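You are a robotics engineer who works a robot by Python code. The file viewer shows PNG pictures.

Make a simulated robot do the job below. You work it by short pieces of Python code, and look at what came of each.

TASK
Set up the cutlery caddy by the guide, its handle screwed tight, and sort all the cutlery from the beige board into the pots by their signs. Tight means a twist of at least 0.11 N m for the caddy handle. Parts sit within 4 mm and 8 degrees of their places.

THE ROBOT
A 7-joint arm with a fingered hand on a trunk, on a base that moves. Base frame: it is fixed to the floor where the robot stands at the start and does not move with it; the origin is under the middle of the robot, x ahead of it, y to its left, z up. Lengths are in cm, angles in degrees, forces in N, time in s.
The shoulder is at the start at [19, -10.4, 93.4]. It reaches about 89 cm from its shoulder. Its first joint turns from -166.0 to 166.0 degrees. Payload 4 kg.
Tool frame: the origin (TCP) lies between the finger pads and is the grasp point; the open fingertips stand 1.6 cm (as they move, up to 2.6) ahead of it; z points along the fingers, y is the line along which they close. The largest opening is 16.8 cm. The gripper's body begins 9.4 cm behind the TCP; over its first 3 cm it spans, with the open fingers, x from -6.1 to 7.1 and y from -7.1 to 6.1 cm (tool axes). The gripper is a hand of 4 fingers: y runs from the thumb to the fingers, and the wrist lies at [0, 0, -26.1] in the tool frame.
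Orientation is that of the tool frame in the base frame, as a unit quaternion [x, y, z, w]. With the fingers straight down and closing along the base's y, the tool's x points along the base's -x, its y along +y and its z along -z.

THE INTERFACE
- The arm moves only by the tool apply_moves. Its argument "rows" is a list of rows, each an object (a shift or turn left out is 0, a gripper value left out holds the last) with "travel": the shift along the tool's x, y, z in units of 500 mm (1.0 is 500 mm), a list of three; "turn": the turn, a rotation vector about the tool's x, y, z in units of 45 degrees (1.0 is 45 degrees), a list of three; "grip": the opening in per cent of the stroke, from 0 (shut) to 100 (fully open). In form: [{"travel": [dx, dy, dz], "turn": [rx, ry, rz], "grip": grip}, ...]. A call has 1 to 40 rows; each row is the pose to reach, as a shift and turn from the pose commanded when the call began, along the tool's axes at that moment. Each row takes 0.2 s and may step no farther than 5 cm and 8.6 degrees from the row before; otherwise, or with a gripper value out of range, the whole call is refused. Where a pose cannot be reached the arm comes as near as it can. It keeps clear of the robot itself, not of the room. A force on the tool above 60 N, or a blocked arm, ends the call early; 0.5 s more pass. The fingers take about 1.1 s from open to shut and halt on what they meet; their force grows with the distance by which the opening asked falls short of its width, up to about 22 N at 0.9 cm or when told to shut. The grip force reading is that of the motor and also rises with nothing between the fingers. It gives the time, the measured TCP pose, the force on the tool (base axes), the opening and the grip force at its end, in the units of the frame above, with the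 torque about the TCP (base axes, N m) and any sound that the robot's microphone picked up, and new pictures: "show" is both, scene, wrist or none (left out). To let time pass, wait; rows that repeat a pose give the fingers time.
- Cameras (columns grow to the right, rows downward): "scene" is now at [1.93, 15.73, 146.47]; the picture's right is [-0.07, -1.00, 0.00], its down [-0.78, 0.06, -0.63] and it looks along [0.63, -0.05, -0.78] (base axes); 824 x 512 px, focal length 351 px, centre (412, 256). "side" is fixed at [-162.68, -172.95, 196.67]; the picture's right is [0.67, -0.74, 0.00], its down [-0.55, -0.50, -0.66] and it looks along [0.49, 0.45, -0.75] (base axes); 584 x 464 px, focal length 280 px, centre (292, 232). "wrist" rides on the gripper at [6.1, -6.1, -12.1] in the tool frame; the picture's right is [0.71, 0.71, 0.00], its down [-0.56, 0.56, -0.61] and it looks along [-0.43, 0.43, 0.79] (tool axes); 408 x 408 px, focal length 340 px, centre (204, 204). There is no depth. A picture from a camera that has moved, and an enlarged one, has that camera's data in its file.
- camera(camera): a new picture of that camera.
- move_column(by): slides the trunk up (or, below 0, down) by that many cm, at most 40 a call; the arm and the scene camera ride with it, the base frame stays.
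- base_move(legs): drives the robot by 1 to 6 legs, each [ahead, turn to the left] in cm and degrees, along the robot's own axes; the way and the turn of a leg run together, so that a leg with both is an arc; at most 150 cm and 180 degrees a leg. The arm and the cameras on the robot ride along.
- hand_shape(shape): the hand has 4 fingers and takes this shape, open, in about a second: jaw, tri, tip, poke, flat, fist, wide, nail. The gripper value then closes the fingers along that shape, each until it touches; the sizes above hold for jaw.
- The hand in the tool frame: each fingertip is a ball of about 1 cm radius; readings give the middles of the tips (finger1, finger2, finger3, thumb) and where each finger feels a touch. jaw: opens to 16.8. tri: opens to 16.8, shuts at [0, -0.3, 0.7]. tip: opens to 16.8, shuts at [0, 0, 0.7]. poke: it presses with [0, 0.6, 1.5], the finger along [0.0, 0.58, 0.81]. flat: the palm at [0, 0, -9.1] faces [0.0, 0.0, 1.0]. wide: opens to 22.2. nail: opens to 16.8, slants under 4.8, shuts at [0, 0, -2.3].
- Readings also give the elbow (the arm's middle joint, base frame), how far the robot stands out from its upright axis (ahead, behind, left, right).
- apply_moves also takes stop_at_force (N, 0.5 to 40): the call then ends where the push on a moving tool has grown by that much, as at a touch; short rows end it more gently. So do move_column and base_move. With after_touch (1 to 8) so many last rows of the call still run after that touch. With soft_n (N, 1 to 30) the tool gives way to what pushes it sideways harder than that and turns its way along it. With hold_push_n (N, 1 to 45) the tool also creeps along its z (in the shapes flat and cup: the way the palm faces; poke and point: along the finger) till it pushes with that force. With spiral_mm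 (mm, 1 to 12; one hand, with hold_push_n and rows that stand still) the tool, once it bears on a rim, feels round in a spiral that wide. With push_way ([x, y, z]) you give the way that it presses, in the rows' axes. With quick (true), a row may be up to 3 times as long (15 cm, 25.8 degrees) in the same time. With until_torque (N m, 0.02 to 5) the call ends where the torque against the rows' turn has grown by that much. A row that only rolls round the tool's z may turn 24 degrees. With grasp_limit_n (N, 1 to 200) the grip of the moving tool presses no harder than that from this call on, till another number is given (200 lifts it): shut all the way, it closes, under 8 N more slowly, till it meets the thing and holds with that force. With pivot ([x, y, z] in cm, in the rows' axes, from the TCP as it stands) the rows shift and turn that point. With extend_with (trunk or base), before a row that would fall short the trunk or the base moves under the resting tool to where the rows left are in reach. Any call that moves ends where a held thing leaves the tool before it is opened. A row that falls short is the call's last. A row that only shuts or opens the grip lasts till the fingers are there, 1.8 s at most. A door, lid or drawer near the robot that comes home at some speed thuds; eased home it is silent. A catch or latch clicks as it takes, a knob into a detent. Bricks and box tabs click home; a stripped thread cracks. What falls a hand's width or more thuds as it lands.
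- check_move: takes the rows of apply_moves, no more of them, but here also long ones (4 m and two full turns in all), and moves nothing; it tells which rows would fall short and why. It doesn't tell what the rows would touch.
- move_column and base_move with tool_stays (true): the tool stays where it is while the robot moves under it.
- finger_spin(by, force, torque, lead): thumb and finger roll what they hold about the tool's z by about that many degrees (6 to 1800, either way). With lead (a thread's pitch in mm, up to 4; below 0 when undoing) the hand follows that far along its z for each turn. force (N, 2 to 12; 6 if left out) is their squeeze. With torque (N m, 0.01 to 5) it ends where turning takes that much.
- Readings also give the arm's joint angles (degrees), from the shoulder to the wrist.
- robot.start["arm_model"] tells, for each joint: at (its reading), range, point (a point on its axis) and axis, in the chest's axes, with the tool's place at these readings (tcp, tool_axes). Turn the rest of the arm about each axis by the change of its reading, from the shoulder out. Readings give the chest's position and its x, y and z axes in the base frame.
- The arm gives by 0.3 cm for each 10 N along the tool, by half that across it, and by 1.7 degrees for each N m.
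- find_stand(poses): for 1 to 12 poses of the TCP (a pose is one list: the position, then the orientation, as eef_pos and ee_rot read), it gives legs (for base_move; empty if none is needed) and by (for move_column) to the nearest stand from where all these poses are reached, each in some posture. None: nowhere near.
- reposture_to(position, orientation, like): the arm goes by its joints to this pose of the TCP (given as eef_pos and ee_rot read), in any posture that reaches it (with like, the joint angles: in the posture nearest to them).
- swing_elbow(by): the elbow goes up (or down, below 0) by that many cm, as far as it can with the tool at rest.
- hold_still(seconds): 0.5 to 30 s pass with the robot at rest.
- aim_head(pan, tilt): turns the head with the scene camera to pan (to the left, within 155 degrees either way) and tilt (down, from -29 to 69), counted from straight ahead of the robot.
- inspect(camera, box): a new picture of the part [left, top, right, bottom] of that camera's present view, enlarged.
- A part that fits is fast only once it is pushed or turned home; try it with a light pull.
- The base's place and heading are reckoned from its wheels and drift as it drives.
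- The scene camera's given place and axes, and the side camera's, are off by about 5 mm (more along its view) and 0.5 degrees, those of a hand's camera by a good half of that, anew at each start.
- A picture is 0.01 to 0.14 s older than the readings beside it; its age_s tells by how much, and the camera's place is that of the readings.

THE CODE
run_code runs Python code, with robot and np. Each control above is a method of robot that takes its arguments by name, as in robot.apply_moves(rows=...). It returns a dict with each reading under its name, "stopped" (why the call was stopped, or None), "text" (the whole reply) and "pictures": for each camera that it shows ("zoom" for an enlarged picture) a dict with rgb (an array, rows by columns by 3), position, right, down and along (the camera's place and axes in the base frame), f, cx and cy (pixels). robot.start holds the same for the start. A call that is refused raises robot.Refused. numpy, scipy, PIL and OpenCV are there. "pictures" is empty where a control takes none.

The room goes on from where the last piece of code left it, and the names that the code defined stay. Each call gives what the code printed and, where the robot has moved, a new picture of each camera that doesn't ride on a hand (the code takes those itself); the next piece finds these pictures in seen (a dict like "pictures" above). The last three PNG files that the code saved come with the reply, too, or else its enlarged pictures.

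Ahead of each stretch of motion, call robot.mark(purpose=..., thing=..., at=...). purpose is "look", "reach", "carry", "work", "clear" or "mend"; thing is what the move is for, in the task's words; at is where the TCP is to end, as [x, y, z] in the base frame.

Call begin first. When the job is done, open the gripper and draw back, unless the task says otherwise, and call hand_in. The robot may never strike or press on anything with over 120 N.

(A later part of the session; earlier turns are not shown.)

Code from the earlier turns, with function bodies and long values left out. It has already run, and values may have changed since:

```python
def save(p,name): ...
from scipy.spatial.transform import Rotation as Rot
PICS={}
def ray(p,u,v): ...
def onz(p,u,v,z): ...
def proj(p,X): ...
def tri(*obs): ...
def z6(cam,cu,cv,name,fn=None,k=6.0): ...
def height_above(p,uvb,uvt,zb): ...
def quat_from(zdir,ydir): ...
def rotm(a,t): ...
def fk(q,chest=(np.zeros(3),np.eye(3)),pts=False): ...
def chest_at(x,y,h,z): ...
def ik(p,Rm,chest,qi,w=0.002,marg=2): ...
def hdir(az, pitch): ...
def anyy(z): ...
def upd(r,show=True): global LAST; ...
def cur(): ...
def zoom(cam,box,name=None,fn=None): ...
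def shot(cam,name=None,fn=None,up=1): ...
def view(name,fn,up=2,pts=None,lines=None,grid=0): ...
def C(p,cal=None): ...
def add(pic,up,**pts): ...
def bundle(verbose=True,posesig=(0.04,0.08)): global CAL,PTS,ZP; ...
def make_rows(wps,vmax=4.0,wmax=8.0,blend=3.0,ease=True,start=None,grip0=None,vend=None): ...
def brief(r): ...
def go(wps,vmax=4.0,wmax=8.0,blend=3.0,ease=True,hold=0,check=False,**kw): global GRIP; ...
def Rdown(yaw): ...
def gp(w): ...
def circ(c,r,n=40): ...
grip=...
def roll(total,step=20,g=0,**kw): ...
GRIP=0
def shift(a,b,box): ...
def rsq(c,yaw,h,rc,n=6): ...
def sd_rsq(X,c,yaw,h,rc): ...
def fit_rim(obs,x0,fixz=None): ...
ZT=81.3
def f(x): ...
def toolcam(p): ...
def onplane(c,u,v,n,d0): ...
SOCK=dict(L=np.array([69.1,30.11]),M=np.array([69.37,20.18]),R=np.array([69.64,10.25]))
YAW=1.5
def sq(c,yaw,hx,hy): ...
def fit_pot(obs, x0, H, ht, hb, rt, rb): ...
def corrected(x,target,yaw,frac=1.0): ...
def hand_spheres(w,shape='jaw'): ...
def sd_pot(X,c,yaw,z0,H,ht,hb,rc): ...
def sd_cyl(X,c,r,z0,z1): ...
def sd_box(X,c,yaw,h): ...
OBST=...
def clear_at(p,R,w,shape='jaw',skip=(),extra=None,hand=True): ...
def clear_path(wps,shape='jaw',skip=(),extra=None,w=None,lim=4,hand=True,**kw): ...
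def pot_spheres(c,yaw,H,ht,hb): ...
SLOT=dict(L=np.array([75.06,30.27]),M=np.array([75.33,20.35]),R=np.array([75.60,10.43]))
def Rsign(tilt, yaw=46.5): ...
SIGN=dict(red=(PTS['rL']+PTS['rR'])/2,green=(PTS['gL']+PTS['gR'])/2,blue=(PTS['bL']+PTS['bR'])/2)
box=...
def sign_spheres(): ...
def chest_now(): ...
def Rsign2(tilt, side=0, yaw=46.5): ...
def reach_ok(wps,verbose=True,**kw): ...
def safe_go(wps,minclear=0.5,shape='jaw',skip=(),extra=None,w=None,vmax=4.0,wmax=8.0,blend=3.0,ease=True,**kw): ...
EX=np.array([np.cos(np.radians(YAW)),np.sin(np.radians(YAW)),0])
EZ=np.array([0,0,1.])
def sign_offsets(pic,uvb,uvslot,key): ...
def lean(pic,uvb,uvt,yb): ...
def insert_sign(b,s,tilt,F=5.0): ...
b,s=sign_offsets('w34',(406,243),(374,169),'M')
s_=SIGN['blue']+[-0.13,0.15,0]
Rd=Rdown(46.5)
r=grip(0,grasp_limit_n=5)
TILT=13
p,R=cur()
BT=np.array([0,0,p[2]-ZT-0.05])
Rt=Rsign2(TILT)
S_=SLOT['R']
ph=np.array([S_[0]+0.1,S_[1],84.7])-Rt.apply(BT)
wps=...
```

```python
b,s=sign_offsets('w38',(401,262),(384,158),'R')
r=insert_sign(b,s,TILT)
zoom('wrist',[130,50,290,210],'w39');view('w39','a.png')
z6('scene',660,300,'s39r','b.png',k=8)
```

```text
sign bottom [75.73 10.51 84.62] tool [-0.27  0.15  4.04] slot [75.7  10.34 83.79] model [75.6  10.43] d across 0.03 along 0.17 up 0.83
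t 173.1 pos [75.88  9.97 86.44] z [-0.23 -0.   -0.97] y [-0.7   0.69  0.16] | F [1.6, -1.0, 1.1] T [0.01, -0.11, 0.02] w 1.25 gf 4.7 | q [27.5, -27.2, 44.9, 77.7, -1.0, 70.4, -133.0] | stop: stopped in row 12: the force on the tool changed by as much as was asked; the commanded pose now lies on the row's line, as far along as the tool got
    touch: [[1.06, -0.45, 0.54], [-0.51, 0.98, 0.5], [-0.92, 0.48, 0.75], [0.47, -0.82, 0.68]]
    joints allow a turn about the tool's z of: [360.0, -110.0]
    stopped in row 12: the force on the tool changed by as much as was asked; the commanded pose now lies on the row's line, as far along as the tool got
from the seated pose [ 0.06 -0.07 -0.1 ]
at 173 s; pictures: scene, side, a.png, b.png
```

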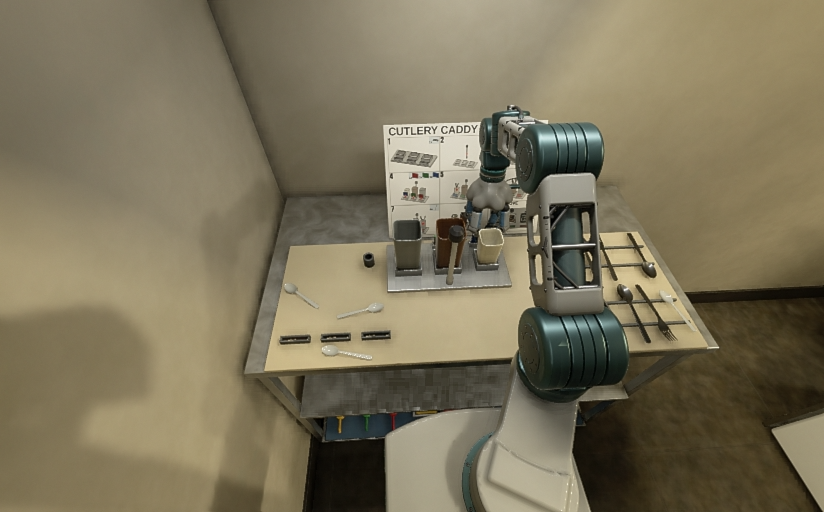

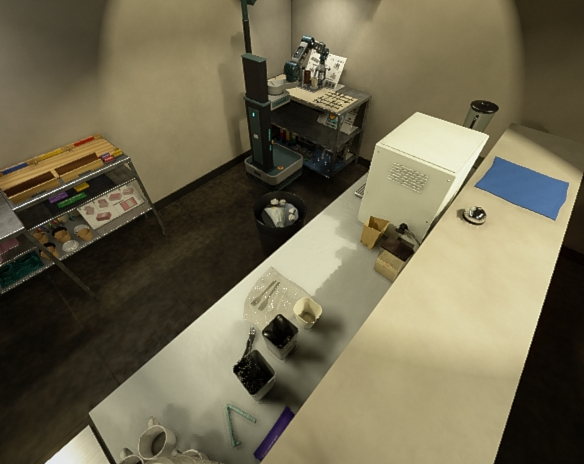

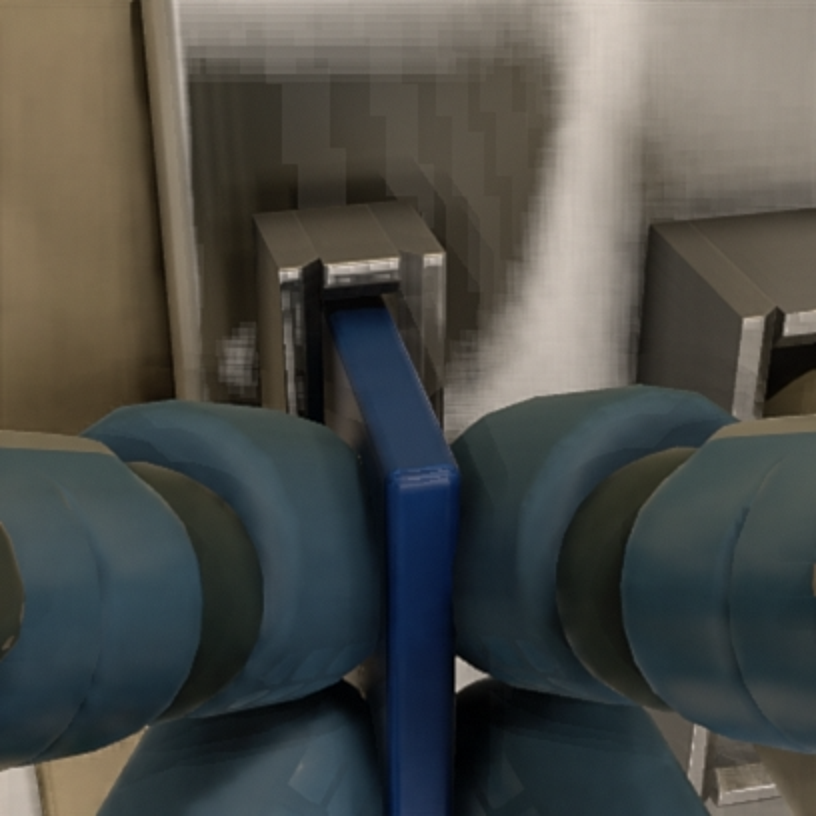

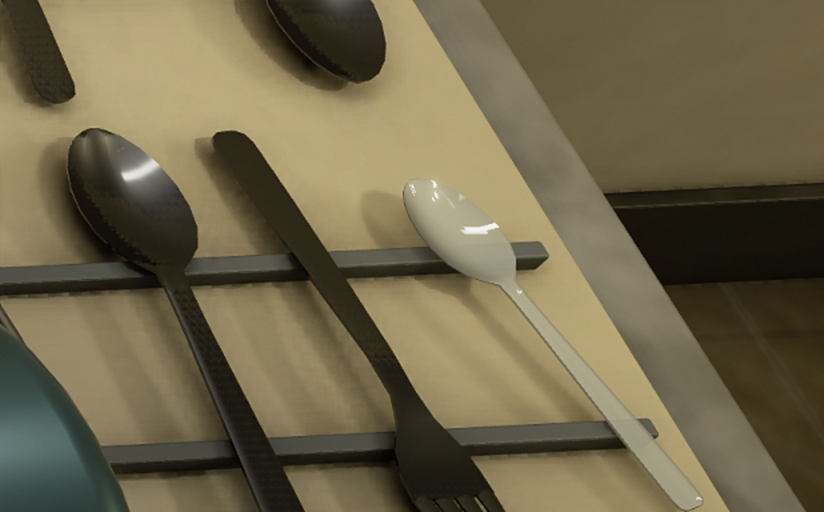

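```python
c=C(PICS['s39r'])
print('tea4',onz(c,416,180,82.5),onz(c,508,286,82.4),onz(c,692,508,81.95))
print('rail far',onz(c,543,242,81.9),onz(c,548,257,81.9),onz(c,10,269,81.9),'h',height_above(c,(535,269),(548,257),ZT),'rail near',onz(c,650,420,81.9),onz(c,657,432,81.9))
def Rgrasp(headdir,zdir,cam):
    """tool pose with fingers along zdir and a piece across a diagonal; cam: 0 camera on the head's side, 1 to its left, 2 handle's side, 3 to its right (seen along the fingers, head up)"""
    z=np.array(zdir,float);z/=np.linalg.norm(z);h=np.array(headdir,float);h-=z*(h@z);h/=np.linalg.norm(h)
    cdir=Rot.from_rotvec(-z*np.pi/2*cam).apply(h)
    y=Rot.from_rotvec(z*np.radians(135)).apply(cdir)
    return quat_from(z,y)
R=Rgrasp([1,0,0],[0,0,-1],1);print('camera offset',R.apply([6.1,-6.1,0]))
ch=chest_now()
for pot,zz,azs in(('R',96,(0,30,60)),('M',101.5,(50,65,80,-50)),('L',101.5,(-25,0,20))):
    for az in azs:
        for cam in(0,1,3):
            Rt=Rgrasp([0,0,1],hdir(az,20),cam);p=np.array([*SOCK[pot],zz]);sol=[]
            for qi in([70,-55,35,100,-60,10,0],[40,-100,20,135,50,0,0],[-70,80,10,135,0,-20,0]):
                for j7 in(-100,100):
                    q,e=ik(p,Rt,ch,np.array(qi[:6]+[j7],float))
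                    if e<0.05: sol.append(q.round(0).astype(int).tolist());break
            cl=clear_at(p,Rt,2.0);k=min(cl,key=cl.get)
            print(pot,az,cam,k,round(cl[k],1),sol[:2])
```

```text
tea4 [ 59.77 -30.87  82.5 ] [ 56.09 -31.91  82.4 ] [ 49.1  -33.92  81.95]
rail far [ 57.86 -34.15  81.9 ] [ 57.33 -34.04  81.9 ] [ 57.37 -17.78  81.9 ] h (array([ 57.29, -33.98,  81.3 ]), array([ 57.29, -33.97,  81.97])) rail near [ 51.88 -34.23  81.9 ] [ 51.49 -34.23  81.9 ]
camera offset [-0.    8.63  0.  ]
R 0 0 cream 1.0 [[107, -133, 33, 124, 35, -38, 169], [74, -116, 29, 145, 58, -39, -161]]
R 0 1 cream 1.0 [[103, -131, 32, 126, 38, -39, 82], [74, -116, 29, 145, 58, -39, 109]]
R 0 3 cream 1.0 [[107, -133, 33, 124, 35, -38, -101], [75, -116, 29, 145, 58, -39, -72]]
R 30 0 cream 1.1 [[88, -72, 31, 134, -52, -35, 81], [97, -83, 33, 127, -48, -33, 87]]
R 30 1 cream 1.1 [[72, -49, 30, 145, -62, -34, -24], [105, -91, 35, 121, -46, -31, 0]]
R 30 3 cream 1.1 [[146, -126, 50, 90, -45, -15, -170], [146, -126, 49, 90, -45, -15, -170]]
R 60 0 cream 1.1 [[85, -56, 46, 105, -71, 6, 74], [84, -56, 46, 105, -71, 6, 73]]
R 60 1 cream 1.1 [[69, -35, 42, 117, -72, 9, -25], [73, -40, 43, 114, -72, 8, -23]]
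R 60 3 cream 1.1 [[123, -97, 67, 57, -73, 13, -170], [123, -97, 67, 57, -73, 13, -170]]
M 50 0 knob -1.8 [[81, -71, 25, 125, -55, -16, 86], [84, -76, 26, 123, -54, -16, 88]]
M 50 1 knob -1.8 [[60, -43, 18, 140, -61, -14, -15], [72, -61, 22, 132, -57, -16, -8]]
M 50 3 knob -1.8 [[122, -112, 42, 90, -52, -6, -170], [122, -112, 42, 90, -52, -6, -170]]
M 65 0 knob -0.6 [[79, -63, 34, 110, -67, 2, 82], [79, -64, 34, 110, -67, 2, 82]]
M 65 1 knob -0.6 [[63, -43, 29, 122, -69, 4, -16], [68, -50, 30, 119, -68, 3, -13]]
M 65 3 knob -0.6 [[113, -99, 52, 74, -67, 8, -170], [113, -99, 52, 74, -67, 8, -170]]
M 80 0 knob 0.5 [[71, -53, 44, 93, -79, 18, 85], [69, -50, 43, 95, -79, 18, 84]]
M 80 1 knob 0.5 [[59, -36, 39, 104, -79, 20, -12], [60, -38, 40, 103, -79, 19, -11]]
M 80 3 knob 0.5 [[92, -77, 57, 66, -81, 18, -170], [92, -77, 57, 66, -81, 18, -170]]
M -50 0 knob -1.5 [[4, -70, 30, 125, 82, 34, -152], [5, -72, 31, 124, 82, 34, -152]]
M -50 1 knob -1.5 [[5, -72, 31, 124, 82, 34, 118], [5, -72, 31, 124, 82, 34, 118]]
M -50 3 knob -1.5 [[5, -72, 31, 124, 82, 34, -62], [5, -72, 31, 124, 82, 34, -62]]
L -25 0 grey 2.6 [[9, -90, 29, 127, 78, 24, -153], [9, -90, 29, 127, 78, 24, -153]]
L -25 1 grey 2.6 [[23, -103, 35, 115, 80, 25, 110], [19, -99, 33, 118, 80, 25, 112]]
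L -25 3 grey 2.6 [[27, -107, 37, 110, 81, 25, -73], [23, -103, 35, 115, 80, 25, -70]]
L 0 0 grey 2.5 [[40, -117, 24, 132, 68, -1, -161], [24, -105, 18, 145, 69, 0, -153]]
L 0 1 grey 2.5 [[60, -131, 30, 117, 64, -3, 99], [36, -114, 22, 135, 68, -1, 111]]
L 0 3 grey 2.5 [[64, -133, 32, 115, 63, -3, -83], [41, -117, 24, 132, 67, -1, -71]]
L 20 0 knob 1.2 [[85, -133, 25, 120, 33, -27, 163], [72, -125, 21, 128, 39, -28, 170]]
L 20 1 knob 1.2 [[80, -130, 23, 123, 35, -28, 75], [47, -110, 13, 145, 50, -28, 94]]
L 20 3 knob 1.2 [[85, -133, 25, 120, 33, -27, -107], [48, -111, 13, 144, 49, -28, -87]]
at 173 s; pictures: none, as the robot has not moved
```

```python
OBST['blue']=lambda X:sd_box(X,[*SLOT['R'],ZP+2.2],YAW,[0.3,2.7,2.2])
robot.mark(purpose='clear',thing='TEASPOONS sign',at=[77.5,9.5,90])
grip(gp(2.8))
zoom('wrist',[130,50,290,210],'w40');view('w40','b.png',lines=box([*SLOT['R'],ZP+4.35],YAW,0.28,2.7,4.35))
p,R=cur()
hd=np.array([10.67,3.05,0]);hd/=np.linalg.norm(hd);g4=np.array([54.6,-32.34,82.9]);Rg=Rgrasp(hd,[0,0,-1],1)
robot.mark(purpose='reach',thing='teaspoon',at=g4.tolist())
wps=[(p+[0.15,0,1.7],R,gp(2.8),0.9),([77.5,9.5,90],Rsign2(11,0),gp(2.8),1.6),([77,1,92],Rsign2(4,0,30),gp(3),3),([68,-14,93],Rdown(-45),gp(4)),([55.5,-31,89],Rdown(-112),gp(5)),(g4+[0,0,4],Rg,gp(5),2)]
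if safe_go(wps,minclear=-0.3,skip=('table','blue'),blend=2):
    shot('wrist','w41','a.png',2)
    z6('scene',450,250,'s41','c.png',k=5)
```

```text
t 174.2 pos [75.92 10.1  86.36] z [-0.23 -0.   -0.97] y [-0.7   0.69  0.16] | F [0.5, -0.4, -0.7] T [-0.04, -0.01, 0.01] w 2.79 gf 0.0 | q [27.5, -27.2, 45.0, 77.8, -1.0, 70.4, -133.0] | stop: None
    mean force: [0.61, 0.16, 0.63]
    joints allow a turn about the tool's z of: [360.0, -110.0]
[[2.45, -0.02, 0.75], [0.0, 2.41, 0.68], [-2.27, 0.0, 0.69], [-0.06, -2.5, 0.75]]
27 rows; clearances: {'guide': (2.9, 0), 'plate': (2.0, 0), 'sockets': (1.1, 0), 'cream': (0.4, 1), 'brown': (2.0, 1)}
t 180.1 pos [ 54.59 -32.47  86.8 ] z [ 0.  0. -1.] y [ 0.88 -0.48  0.  ] | F [1.0, -0.6, 0.5] T [0.01, -0.04, -0.01] w 4.82 gf 0.1 | q [49.1, 10.1, 34.9, 93.3, -0.3, 51.8, -27.7] | stop: None
    joints allow a turn about the tool's z of: [210.0, -150.0]
at 180 s; pictures: scene, side, b.png, a.png, c.png
```

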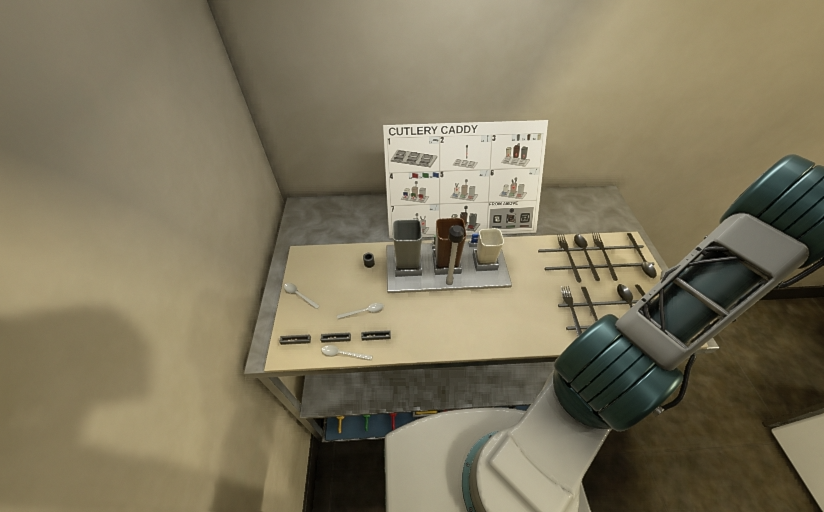

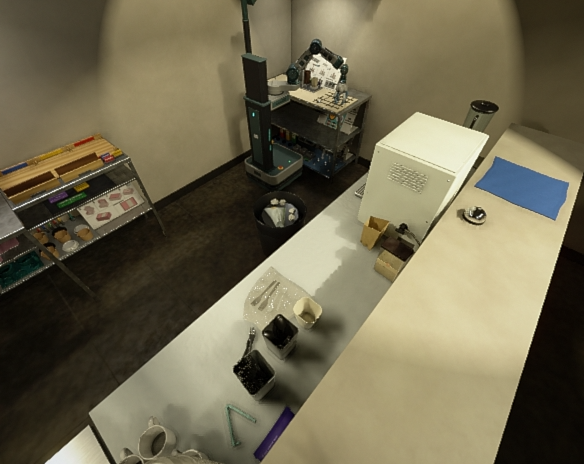

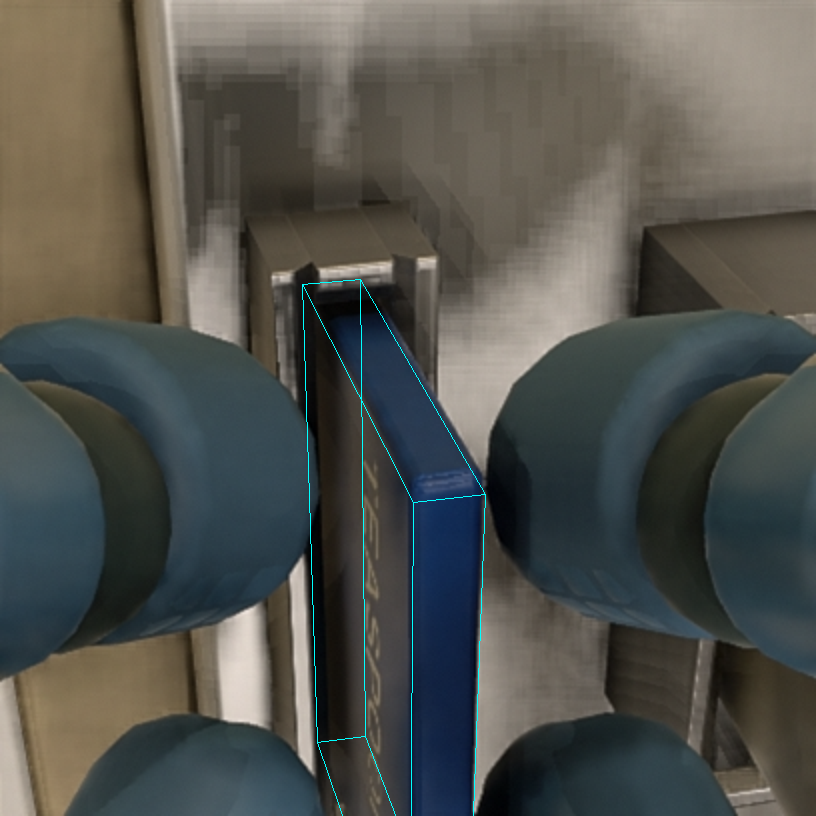

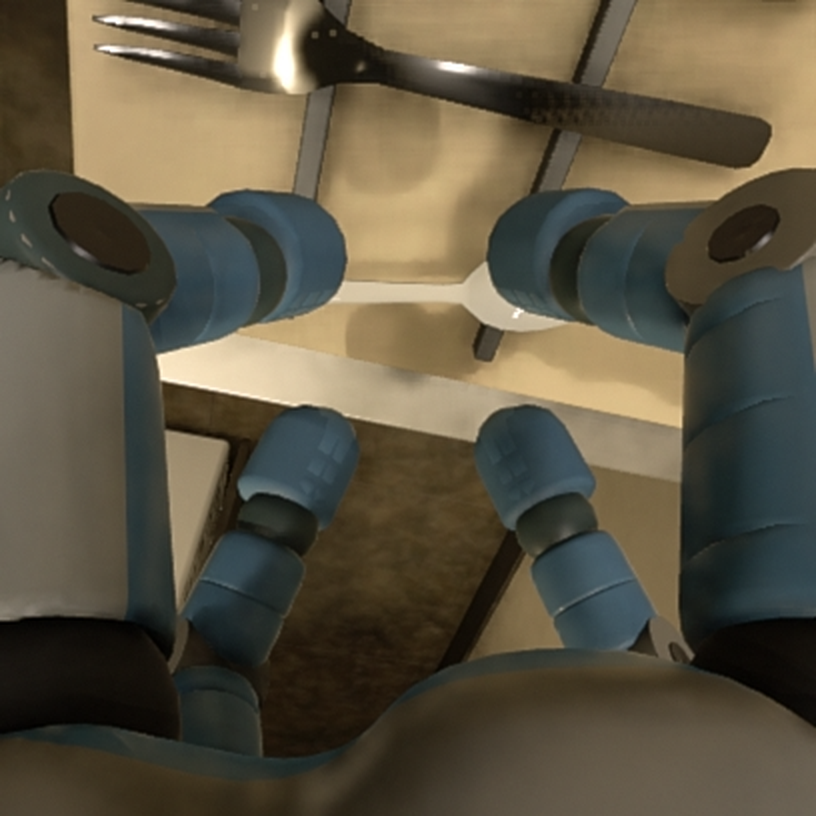

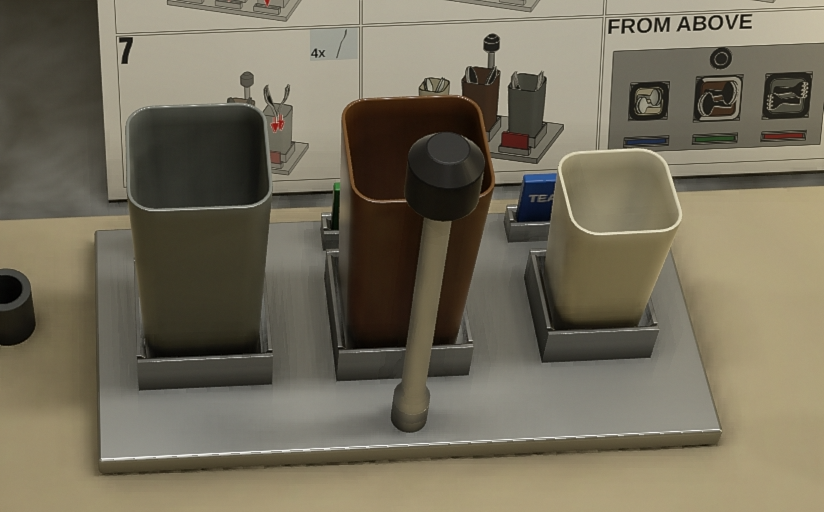

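```python
cw=C(PICS['w41']);cs=C(PICS['s39r'])
print('neck',tri((cw,465/2,293/2),(cs,508,286)))
print('rail end',tri((cw,483/2,361/2),(cs,546,250)))
print('fork tine',tri((cw,93/2,49/2),(C(PICS['s0right']),563,428)),'fork end',tri((cw,768/2,143/2),(cs,229,131)))
for z in(82.0,82.2,82.4): print(z,onz(cw,340/2,291/2,z),onz(cw,410/2,293/2,z),onz(cw,465/2,293/2,z),'| scene',onz(cs,560,347,z))
print('rails',[onz(cw,u/2,v/2,81.9) for u,v in[(306,190),(483,355),(547,188)]])
zoom('wrist',[140,100,300,260],'w41a');view('w41a','a.png')
zoom('side',[325,88,365,120],'sd41','b.png')
```

```text
neck (array([ 56.32, -32.43,  81.89]), [0.1, 0.1])
rail end (array([ 57.76, -34.65,  81.44]), [0.16, 0.16])
fork tine (array([ 46.55, -28.83,  82.57]), [0.05, 0.05]) fork end (array([ 62.2 , -26.67,  81.6 ]), [0.08, 0.08])
82.0 [ 52.9  -33.35  82.  ] [ 54.76 -32.87  82.  ] [ 56.22 -32.45  82.  ] | scene [ 54.25 -32.76  82.  ]
82.2 [ 52.89 -33.24  82.2 ] [ 54.73 -32.77  82.2 ] [ 56.17 -32.35  82.2 ] | scene [ 54.14 -32.59  82.2 ]
82.4 [ 52.88 -33.14  82.4 ] [ 54.7  -32.67  82.4 ] [ 56.12 -32.26  82.4 ] | scene [ 54.03 -32.41  82.4 ]
rails [array([ 51.45, -30.88,  81.9 ]), array([ 57.43, -34.29,  81.9 ]), array([ 57.25, -29.14,  81.9 ])]
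at 180 s; pictures: a.png, b.png
```

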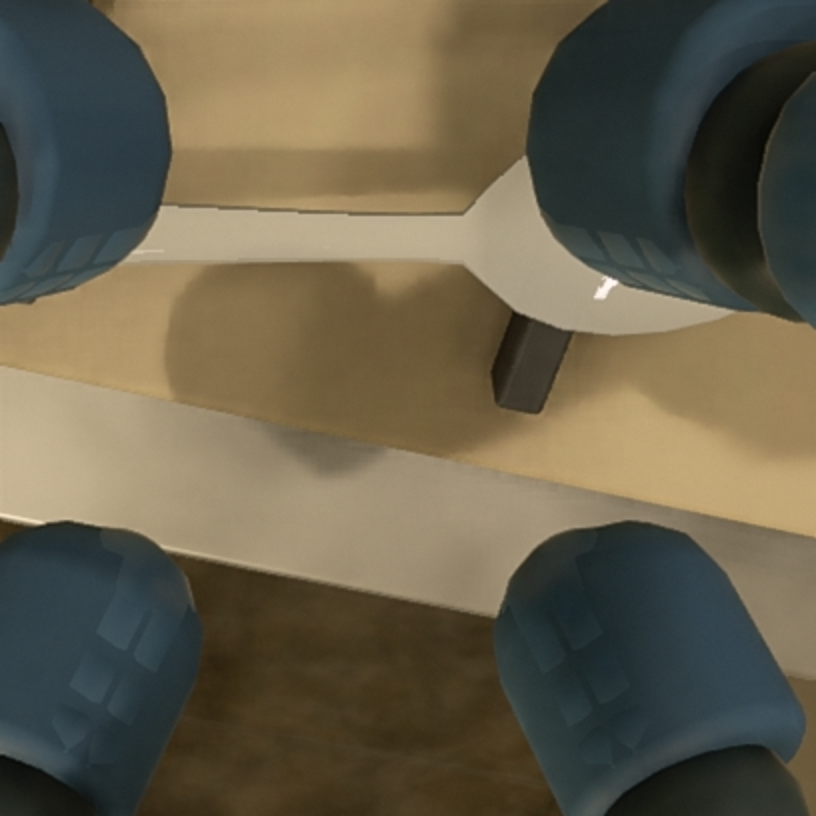

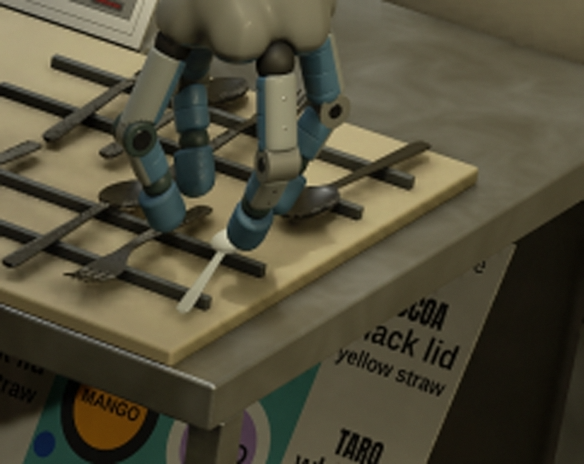

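```python
def touch_down(xy,R,w,zexp,F=2.0,back=0.1,fast=1.0):
    global GRIP
    p,_=cur()
    wps=[([xy[0],xy[1],zexp+fast],R,gp(w),1.2),([xy[0],xy[1],zexp-0.8],R,gp(w),0.25)]
    rows,_=make_rows(wps,blend=0,ease=False)
    last=dict(rows[-1]);t=np.array(last['travel'])+cur()[1].inv().apply([0,0,back])/50;last['travel']=t.tolist()
    r=robot.apply_moves(rows=rows+[last],stop_at_force=F,after_touch=1);upd(r,False);GRIP=gp(w);brief(r);return r
hd=np.array([np.cos(np.radians(15.3)),np.sin(np.radians(15.3)),0]);Rg=Rgrasp(hd,[0,0,-1],1)
r=touch_down([54.4,-32.95],Rg,2.3,82.9)
zoom('wrist',[110,70,310,270],'w42');view('w42','a.png')
```

```text
t 183.3 pos [ 54.48 -32.99  83.3 ] z [ 0.  0. -1.] y [ 0.87 -0.5   0.  ] | F [-1.6, 0.1, 0.1] T [-0.01, 0.02, -0.01] w 2.35 gf 0.1 | q [49.3, 10.4, 39.7, 93.0, -0.3, 47.3, -27.3] | stop: None
    touch: [-, [0.57, 2.62, 1.29], -, -]
    joints allow a turn about the tool's z of: [210.0, -150.0]
    a touch in row 8; it went on from row 11
at 183 s; pictures: scene, side, a.png
```

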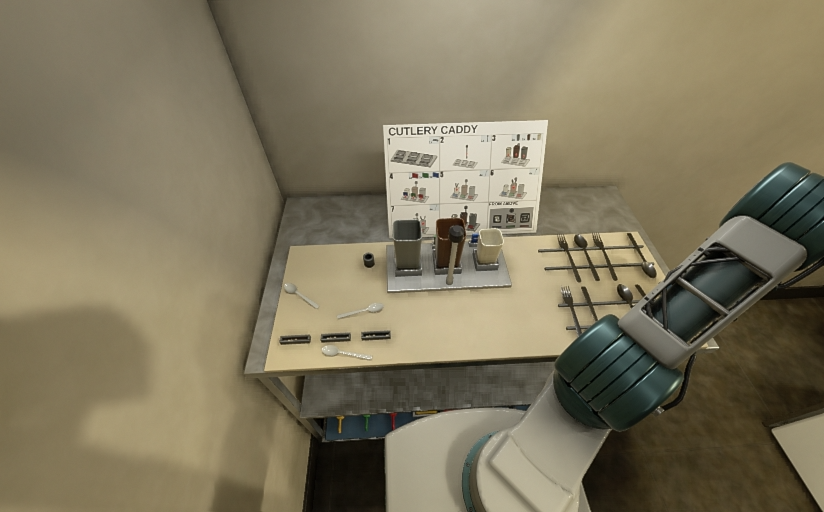

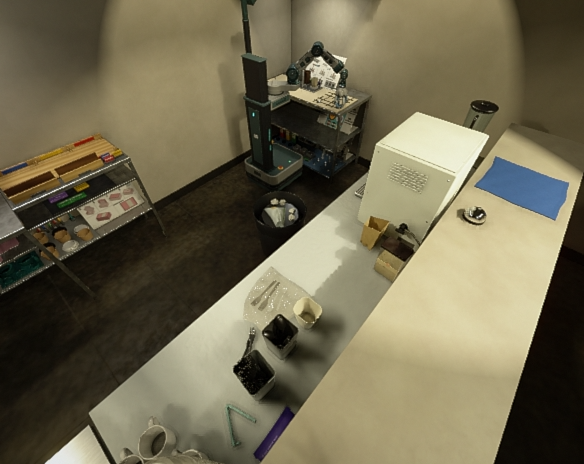

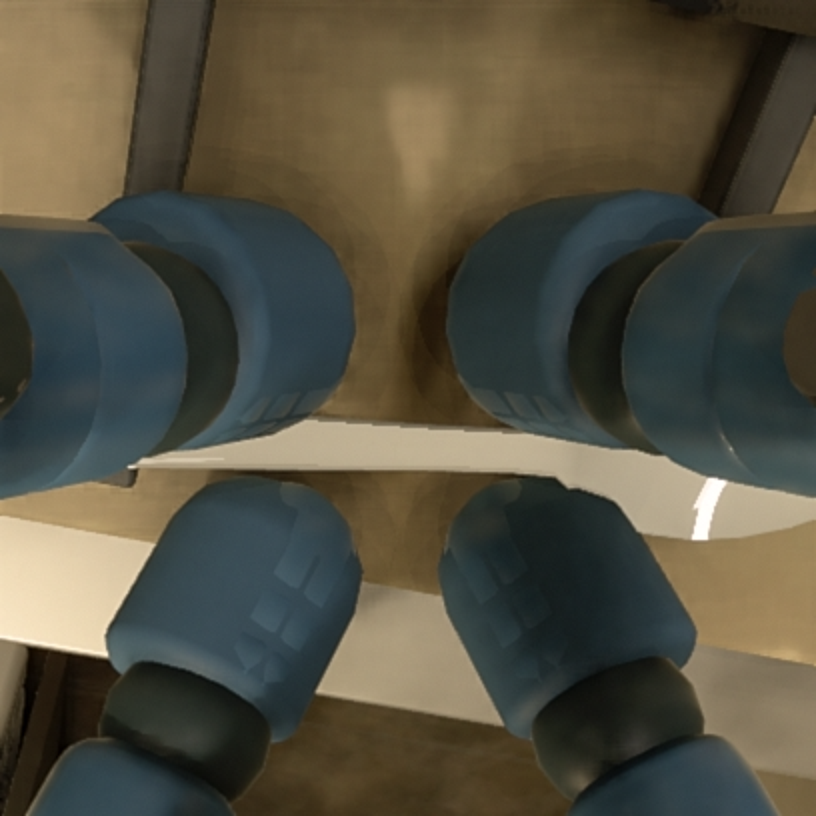

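```python
print('neck',tri((C(PICS['w41a']),465/2,238/2),(C(PICS['w42']),563/2,453/2)))
p,R=cur()
go([(p+[-0.12,0,0],R,gp(1.8),0.2),(p+[-0.12,0,-0.25],R,gp(1.7),0.2)],blend=0,ease=False)
r=grip(0,grasp_limit_n=5)
zoom('wrist',[110,70,310,270],'w43');view('w43','a.png')
```

```text
neck (array([ 55.29, -30.67,  85.68]), [0.02, 0.02])
t 184.2 pos [ 54.4  -33.    83.13] z [ 0.  0. -1.] y [ 0.87 -0.49  0.  ] | F [0.3, -0.1, 1.3] T [0.01, -0.01, -0.01] w 2.31 gf 4.6 | q [49.3, 10.4, 40.0, 93.0, -0.3, 46.9, -27.3] | stop: None
    touch: [[1.04, 0.55, 0.41], [0.61, 0.93, 0.47], [-0.92, -0.65, 0.63], [-0.65, -1.19, 0.62]]
    joints allow a turn about the tool's z of: [210.0, -150.0]
t 184.6 pos [ 54.41 -33.    83.12] z [ 0.  0. -1.] y [ 0.87 -0.5   0.  ] | F [0.4, 0.3, 1.9] T [0.03, -0.01, 0.01] w 2.31 gf 5.0 | q [49.3, 10.4, 40.1, 93.0, -0.3, 46.9, -27.3] | stop: None
    mean force: [0.39, 0.25, 2.29]
    touch: [[1.02, 0.49, 0.54], [0.61, 0.9, 0.57], [-0.88, -0.56, 0.58], [-0.6, -1.17, 0.53]]
    joints allow a turn about the tool's z of: [210.0, -150.0]
[[1.61, 0.01, 0.55], [0.02, 1.54, 0.51], [-1.53, 0.06, 0.4], [-0.09, -1.87, 0.46]]
at 185 s; pictures: scene, side, a.png
```

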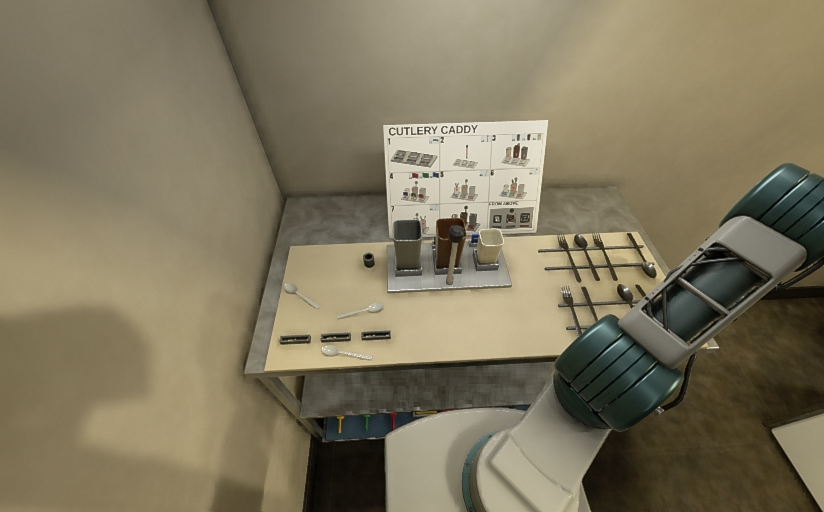

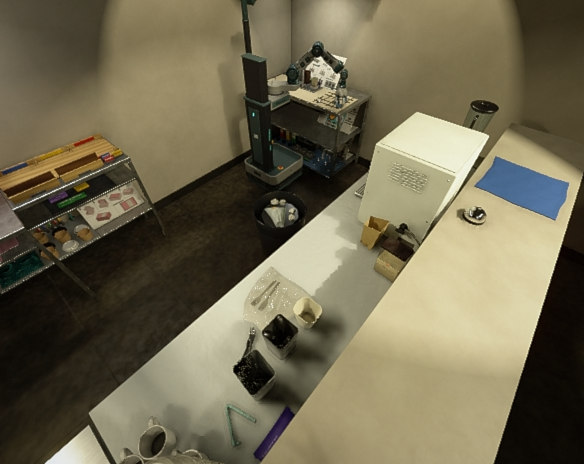

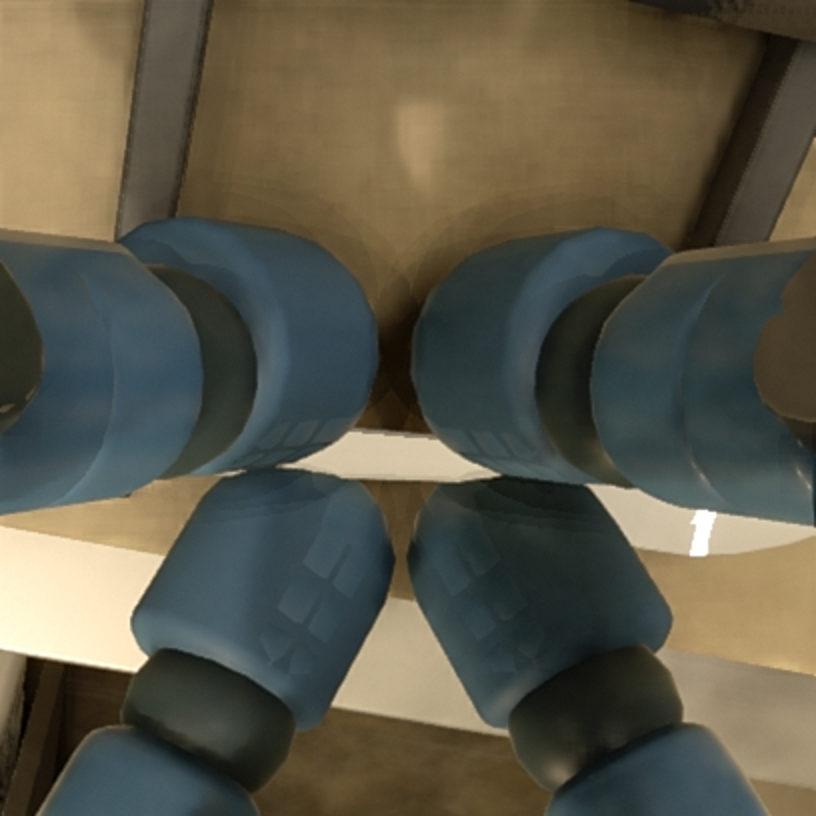

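```python
RIM=dict(R=ZP+9.4,M=ZP+13.3,L=ZP+13.3)
def piece_spheres(E,H,rad=0.45):
    return np.array([np.r_[E+(H-E)*t,rad if t<0.7 else rad*2.4] for t in np.linspace(0.03,0.92,9)])
def ins_pose(key,E,Rt,az,back,dz,side=0):
    d=hdir(az,0);n=np.array([-d[1],d[0],0])
    return np.array([*SOCK[key],RIM[key]+dz])-d*back+n*side-Rt.apply(E)
def slerp(R0,R1,t): return R0*Rot.from_rotvec((R0.inv()*R1).as_rotvec()*t)
p,R=cur();E=R.inv().apply(np.array([49.15,-34.4,82.1])-p);H=R.inv().apply(np.array([59.85,-31.45,82.9])-p);print(E,H)
AZ=55;Rt=Rgrasp([0,0,1],hdir(AZ,20),1);pin=ins_pose('R',E,Rt,AZ,0.7,1.2)
for dz in(-1.5,-2,-2.5,-3): print(dz,{k:round(v,1) for k,v in clear_at(ins_pose('R',E,Rt,AZ,0.9,dz),Rt,3.2).items() if v<4})
wps=[(p+[0,0,2.5],R,0,1.2),(p+[1,2,7],slerp(R,Rt,0.1),0,2.5),([64,-8,99],slerp(R,Rt,0.7),0),(pin+[-0.6,-1.5,1.2],slerp(R,Rt,0.97),0,3),(pin,Rt,0,1.5)]
robot.mark(purpose='carry',thing='teaspoon',at=ins_pose('R',E,Rt,AZ,0.9,-2.2).tolist())
if safe_go(wps,minclear=0.7,skip=('table',),extra=piece_spheres(E,H),w=1.5,blend=2):
    shot('wrist','w44');p,R=cur();view('w44','a.png',pts=[p+R.apply(E),p+R.apply(H)])
    z6('scene',495,225,'s44');view('s44','b.png',up=1.2,pts=[p+R.apply(E),p+R.apply(H)])
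```

```text
[-3.83 -3.87  1.01] [4.04 3.95 0.23]
-1.5 {'cream': 0.7, 'brown': 3.8}
-2 {'cream': 0.2, 'brown': 3.6}
-2.5 {'cream': -0.3, 'brown': 3.5}
-3 {'cream': -0.8, 'brown': 3.5}
19 rows; clearances: {'cream': (1.1, 18)}
t 188.9 pos [69.76 10.43 98.35] z [ 0.54  0.77 -0.34] y [ 0.72 -0.21  0.67] | F [0.1, 0.5, -0.3] T [0.03, 0.03, 0.04] w 2.14 gf 5.4 | q [38.4, 13.2, 31.2, 133.9, -73.4, 17.8, -35.2] | stop: None
    touch: [[0.91, 0.52, 0.63], [0.63, 0.95, 0.45], -, -]
    joints allow a turn about the tool's z of: [200.0, -140.0]
at 189 s; pictures: scene, side, a.png, b.png
```

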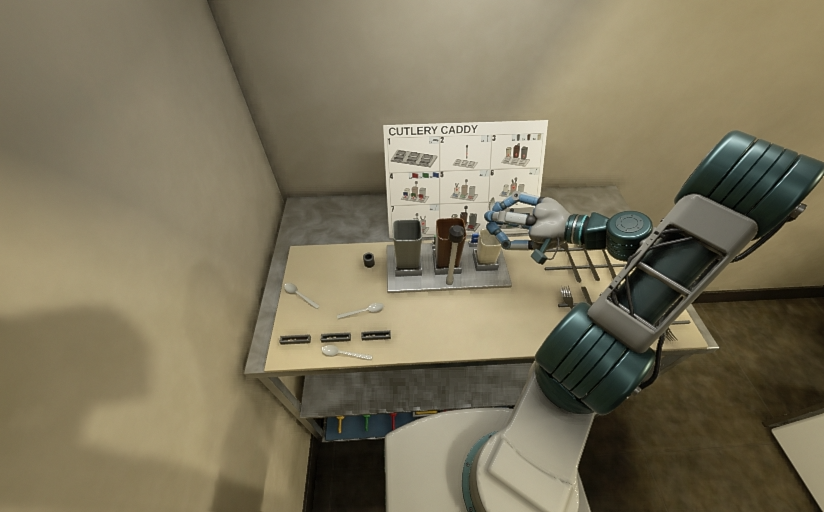

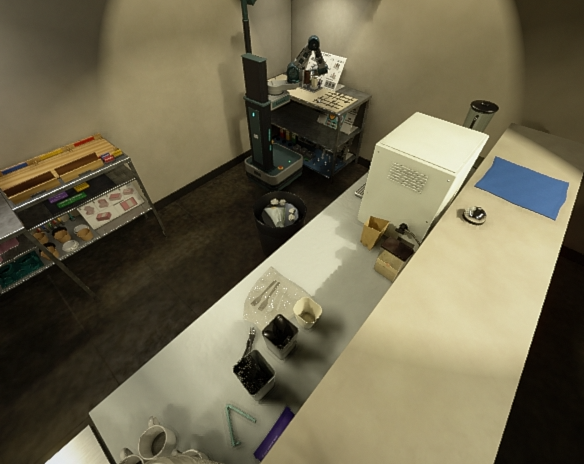

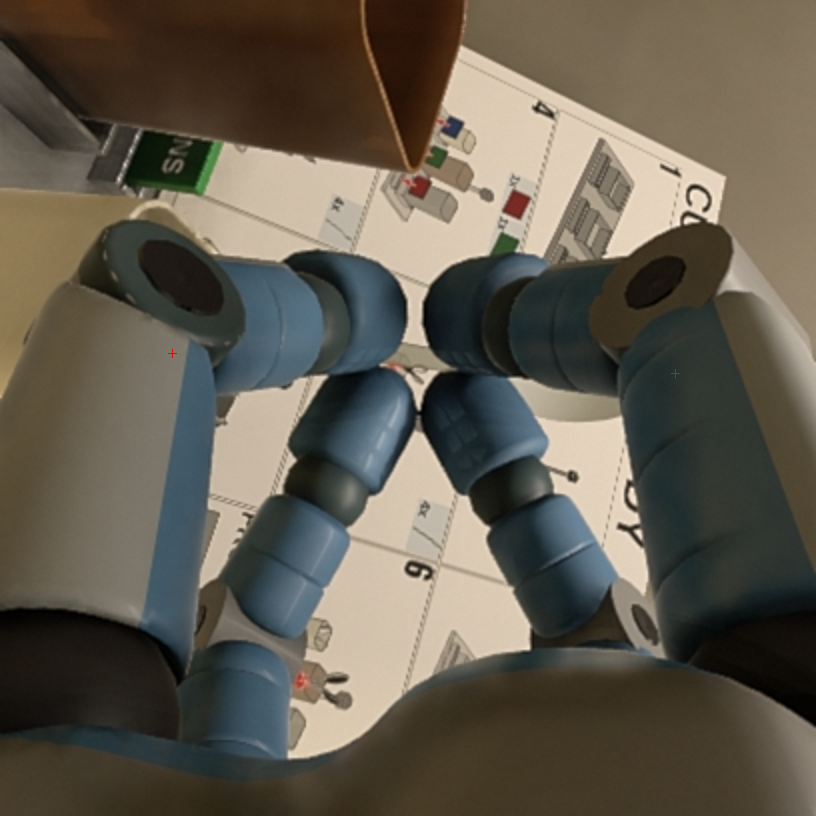

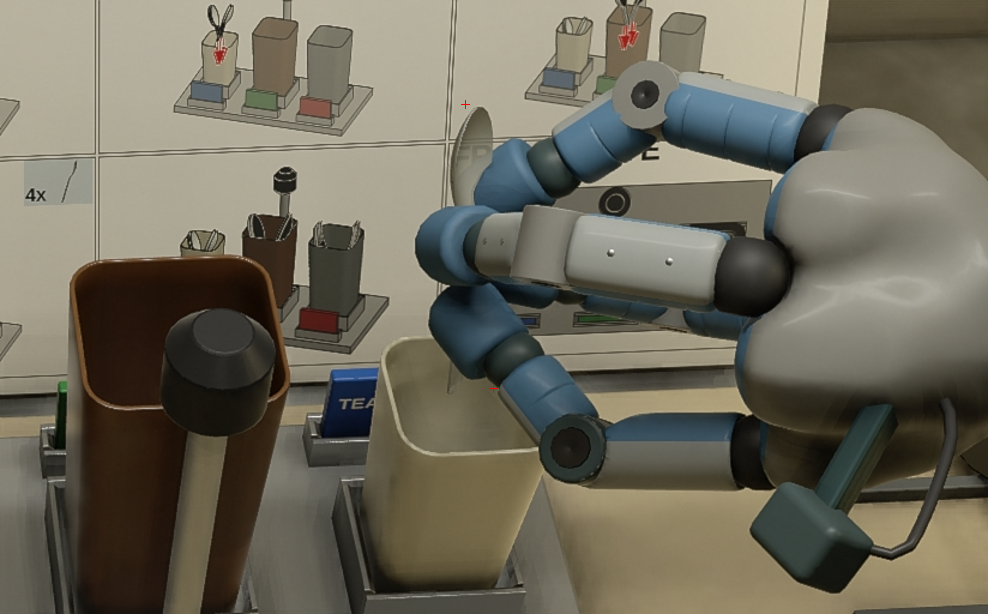

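```python
cs=C(PICS['s44']);p,R=cur()
piv=p+R.apply([0.77,0.74,0.54]);print('pinch',piv)
for z in(92.3,92.7,93.1,93.5):
    X=onz(cs,450/1.2,392/1.2,z);print(z,X,np.linalg.norm(X-piv).round(2),R.inv().apply(X-p))
for z in(102,102.5,103): 
    X=onz(cs,481/1.2,107/1.2,z);print('tip',X,np.linalg.norm(X-piv).round(2),R.inv().apply(X-p))
zoom('side',[300,62,330,86],'sd44','a.png')
z6('scene',490,235,'s44z','b.png',k=14)
```

```text
pinch [70.24 11.15 99.17]
92.3 [69.6  10.95 92.3 ] 6.9 [-3.64 -4.25  2.37]
92.7 [69.24 11.08 92.7 ] 6.55 [-3.14 -4.26  2.14]
93.1 [68.89 11.21 93.1 ] 6.22 [-2.64 -4.28  1.91]
93.5 [68.53 11.34 93.5 ] 5.93 [-2.14 -4.3   1.68]
tip [ 72.57  11.18 102.  ] 3.66 [1.64 4.28 0.86]
tip [ 72.02  11.37 102.5 ] 3.78 [2.33 4.18 0.53]
tip [ 71.46  11.55 103.  ] 4.04 [3.02 4.07 0.2 ]
at 189 s; pictures: a.png, b.png
```

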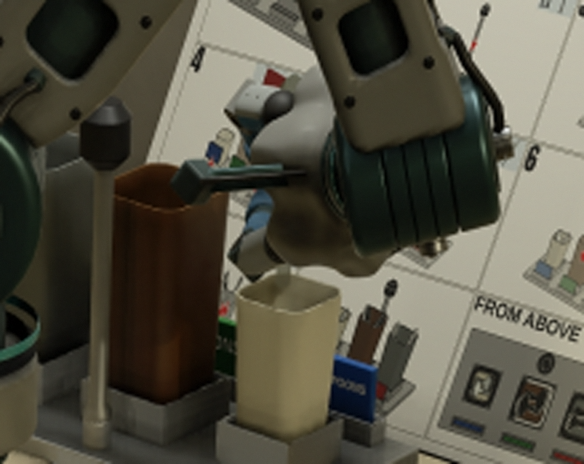

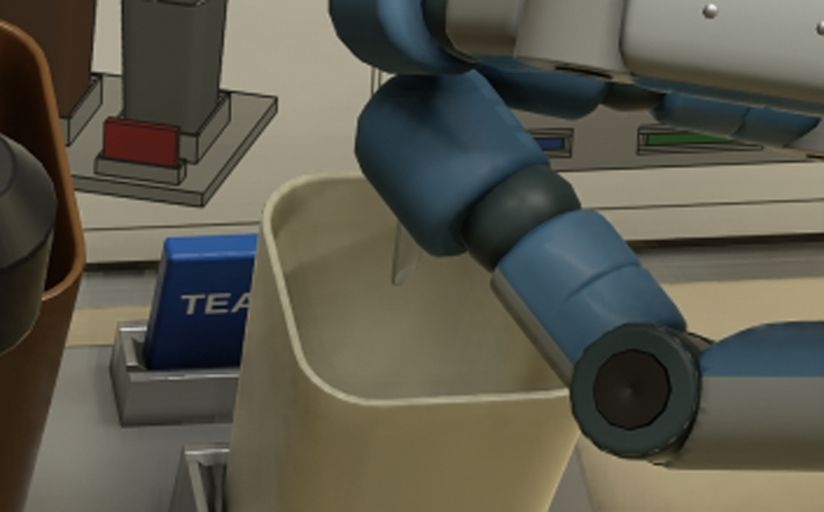

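```python
p,R=cur();pt=p+[0.05,-0.3,-3.1];print({k:round(v,1) for k,v in clear_at(pt,R,2.8).items() if v<4})
go([(pt,R,0,1.0)],blend=0,stop_at_force=3)
z6('scene',490,235,'s45','a.png',k=9)
robot.mark(purpose='clear',thing='teaspoon',at=(pt+[-2,-3,5]).tolist())
r=grip(gp(3.2))
z6('scene',490,235,'s46','b.png',k=9)
```

```text
{'cream': 0.2, 'brown': 3.8}
t 190.8 pos [69.91 10.13 95.29] z [ 0.54  0.77 -0.34] y [ 0.72 -0.21  0.67] | F [-0.3, -0.3, -0.7] T [-0.01, 0.03, -0.03] w 2.14 gf 4.8 | q [38.5, 13.2, 38.0, 132.4, -71.8, 16.2, -40.5] | stop: None
    touch: [[1.02, 0.53, 0.66], [0.56, 1.02, 0.63], -, -]
    joints allow a turn about the tool's z of: [210.0, -140.0]
t 191.7 pos [69.9  10.13 95.3 ] z [ 0.54  0.77 -0.34] y [ 0.72 -0.21  0.67] | F [0.4, -0.6, -0.4] T [-0.03, 0.0, -0.04] w 3.17 gf 0.0 | q [38.5, 13.2, 37.9, 132.4, -71.8, 16.3, -40.5] | stop: None
    mean force: [0.03, 0.25, 0.1]
    joints allow a turn about the tool's z of: [210.0, -140.0]
[[2.51, -0.01, 0.73], [0.03, 2.66, 0.66], [-2.44, -0.06, 0.67], [0.01, -2.44, 0.64]]
at 192 s; pictures: scene, side, a.png, b.png
```

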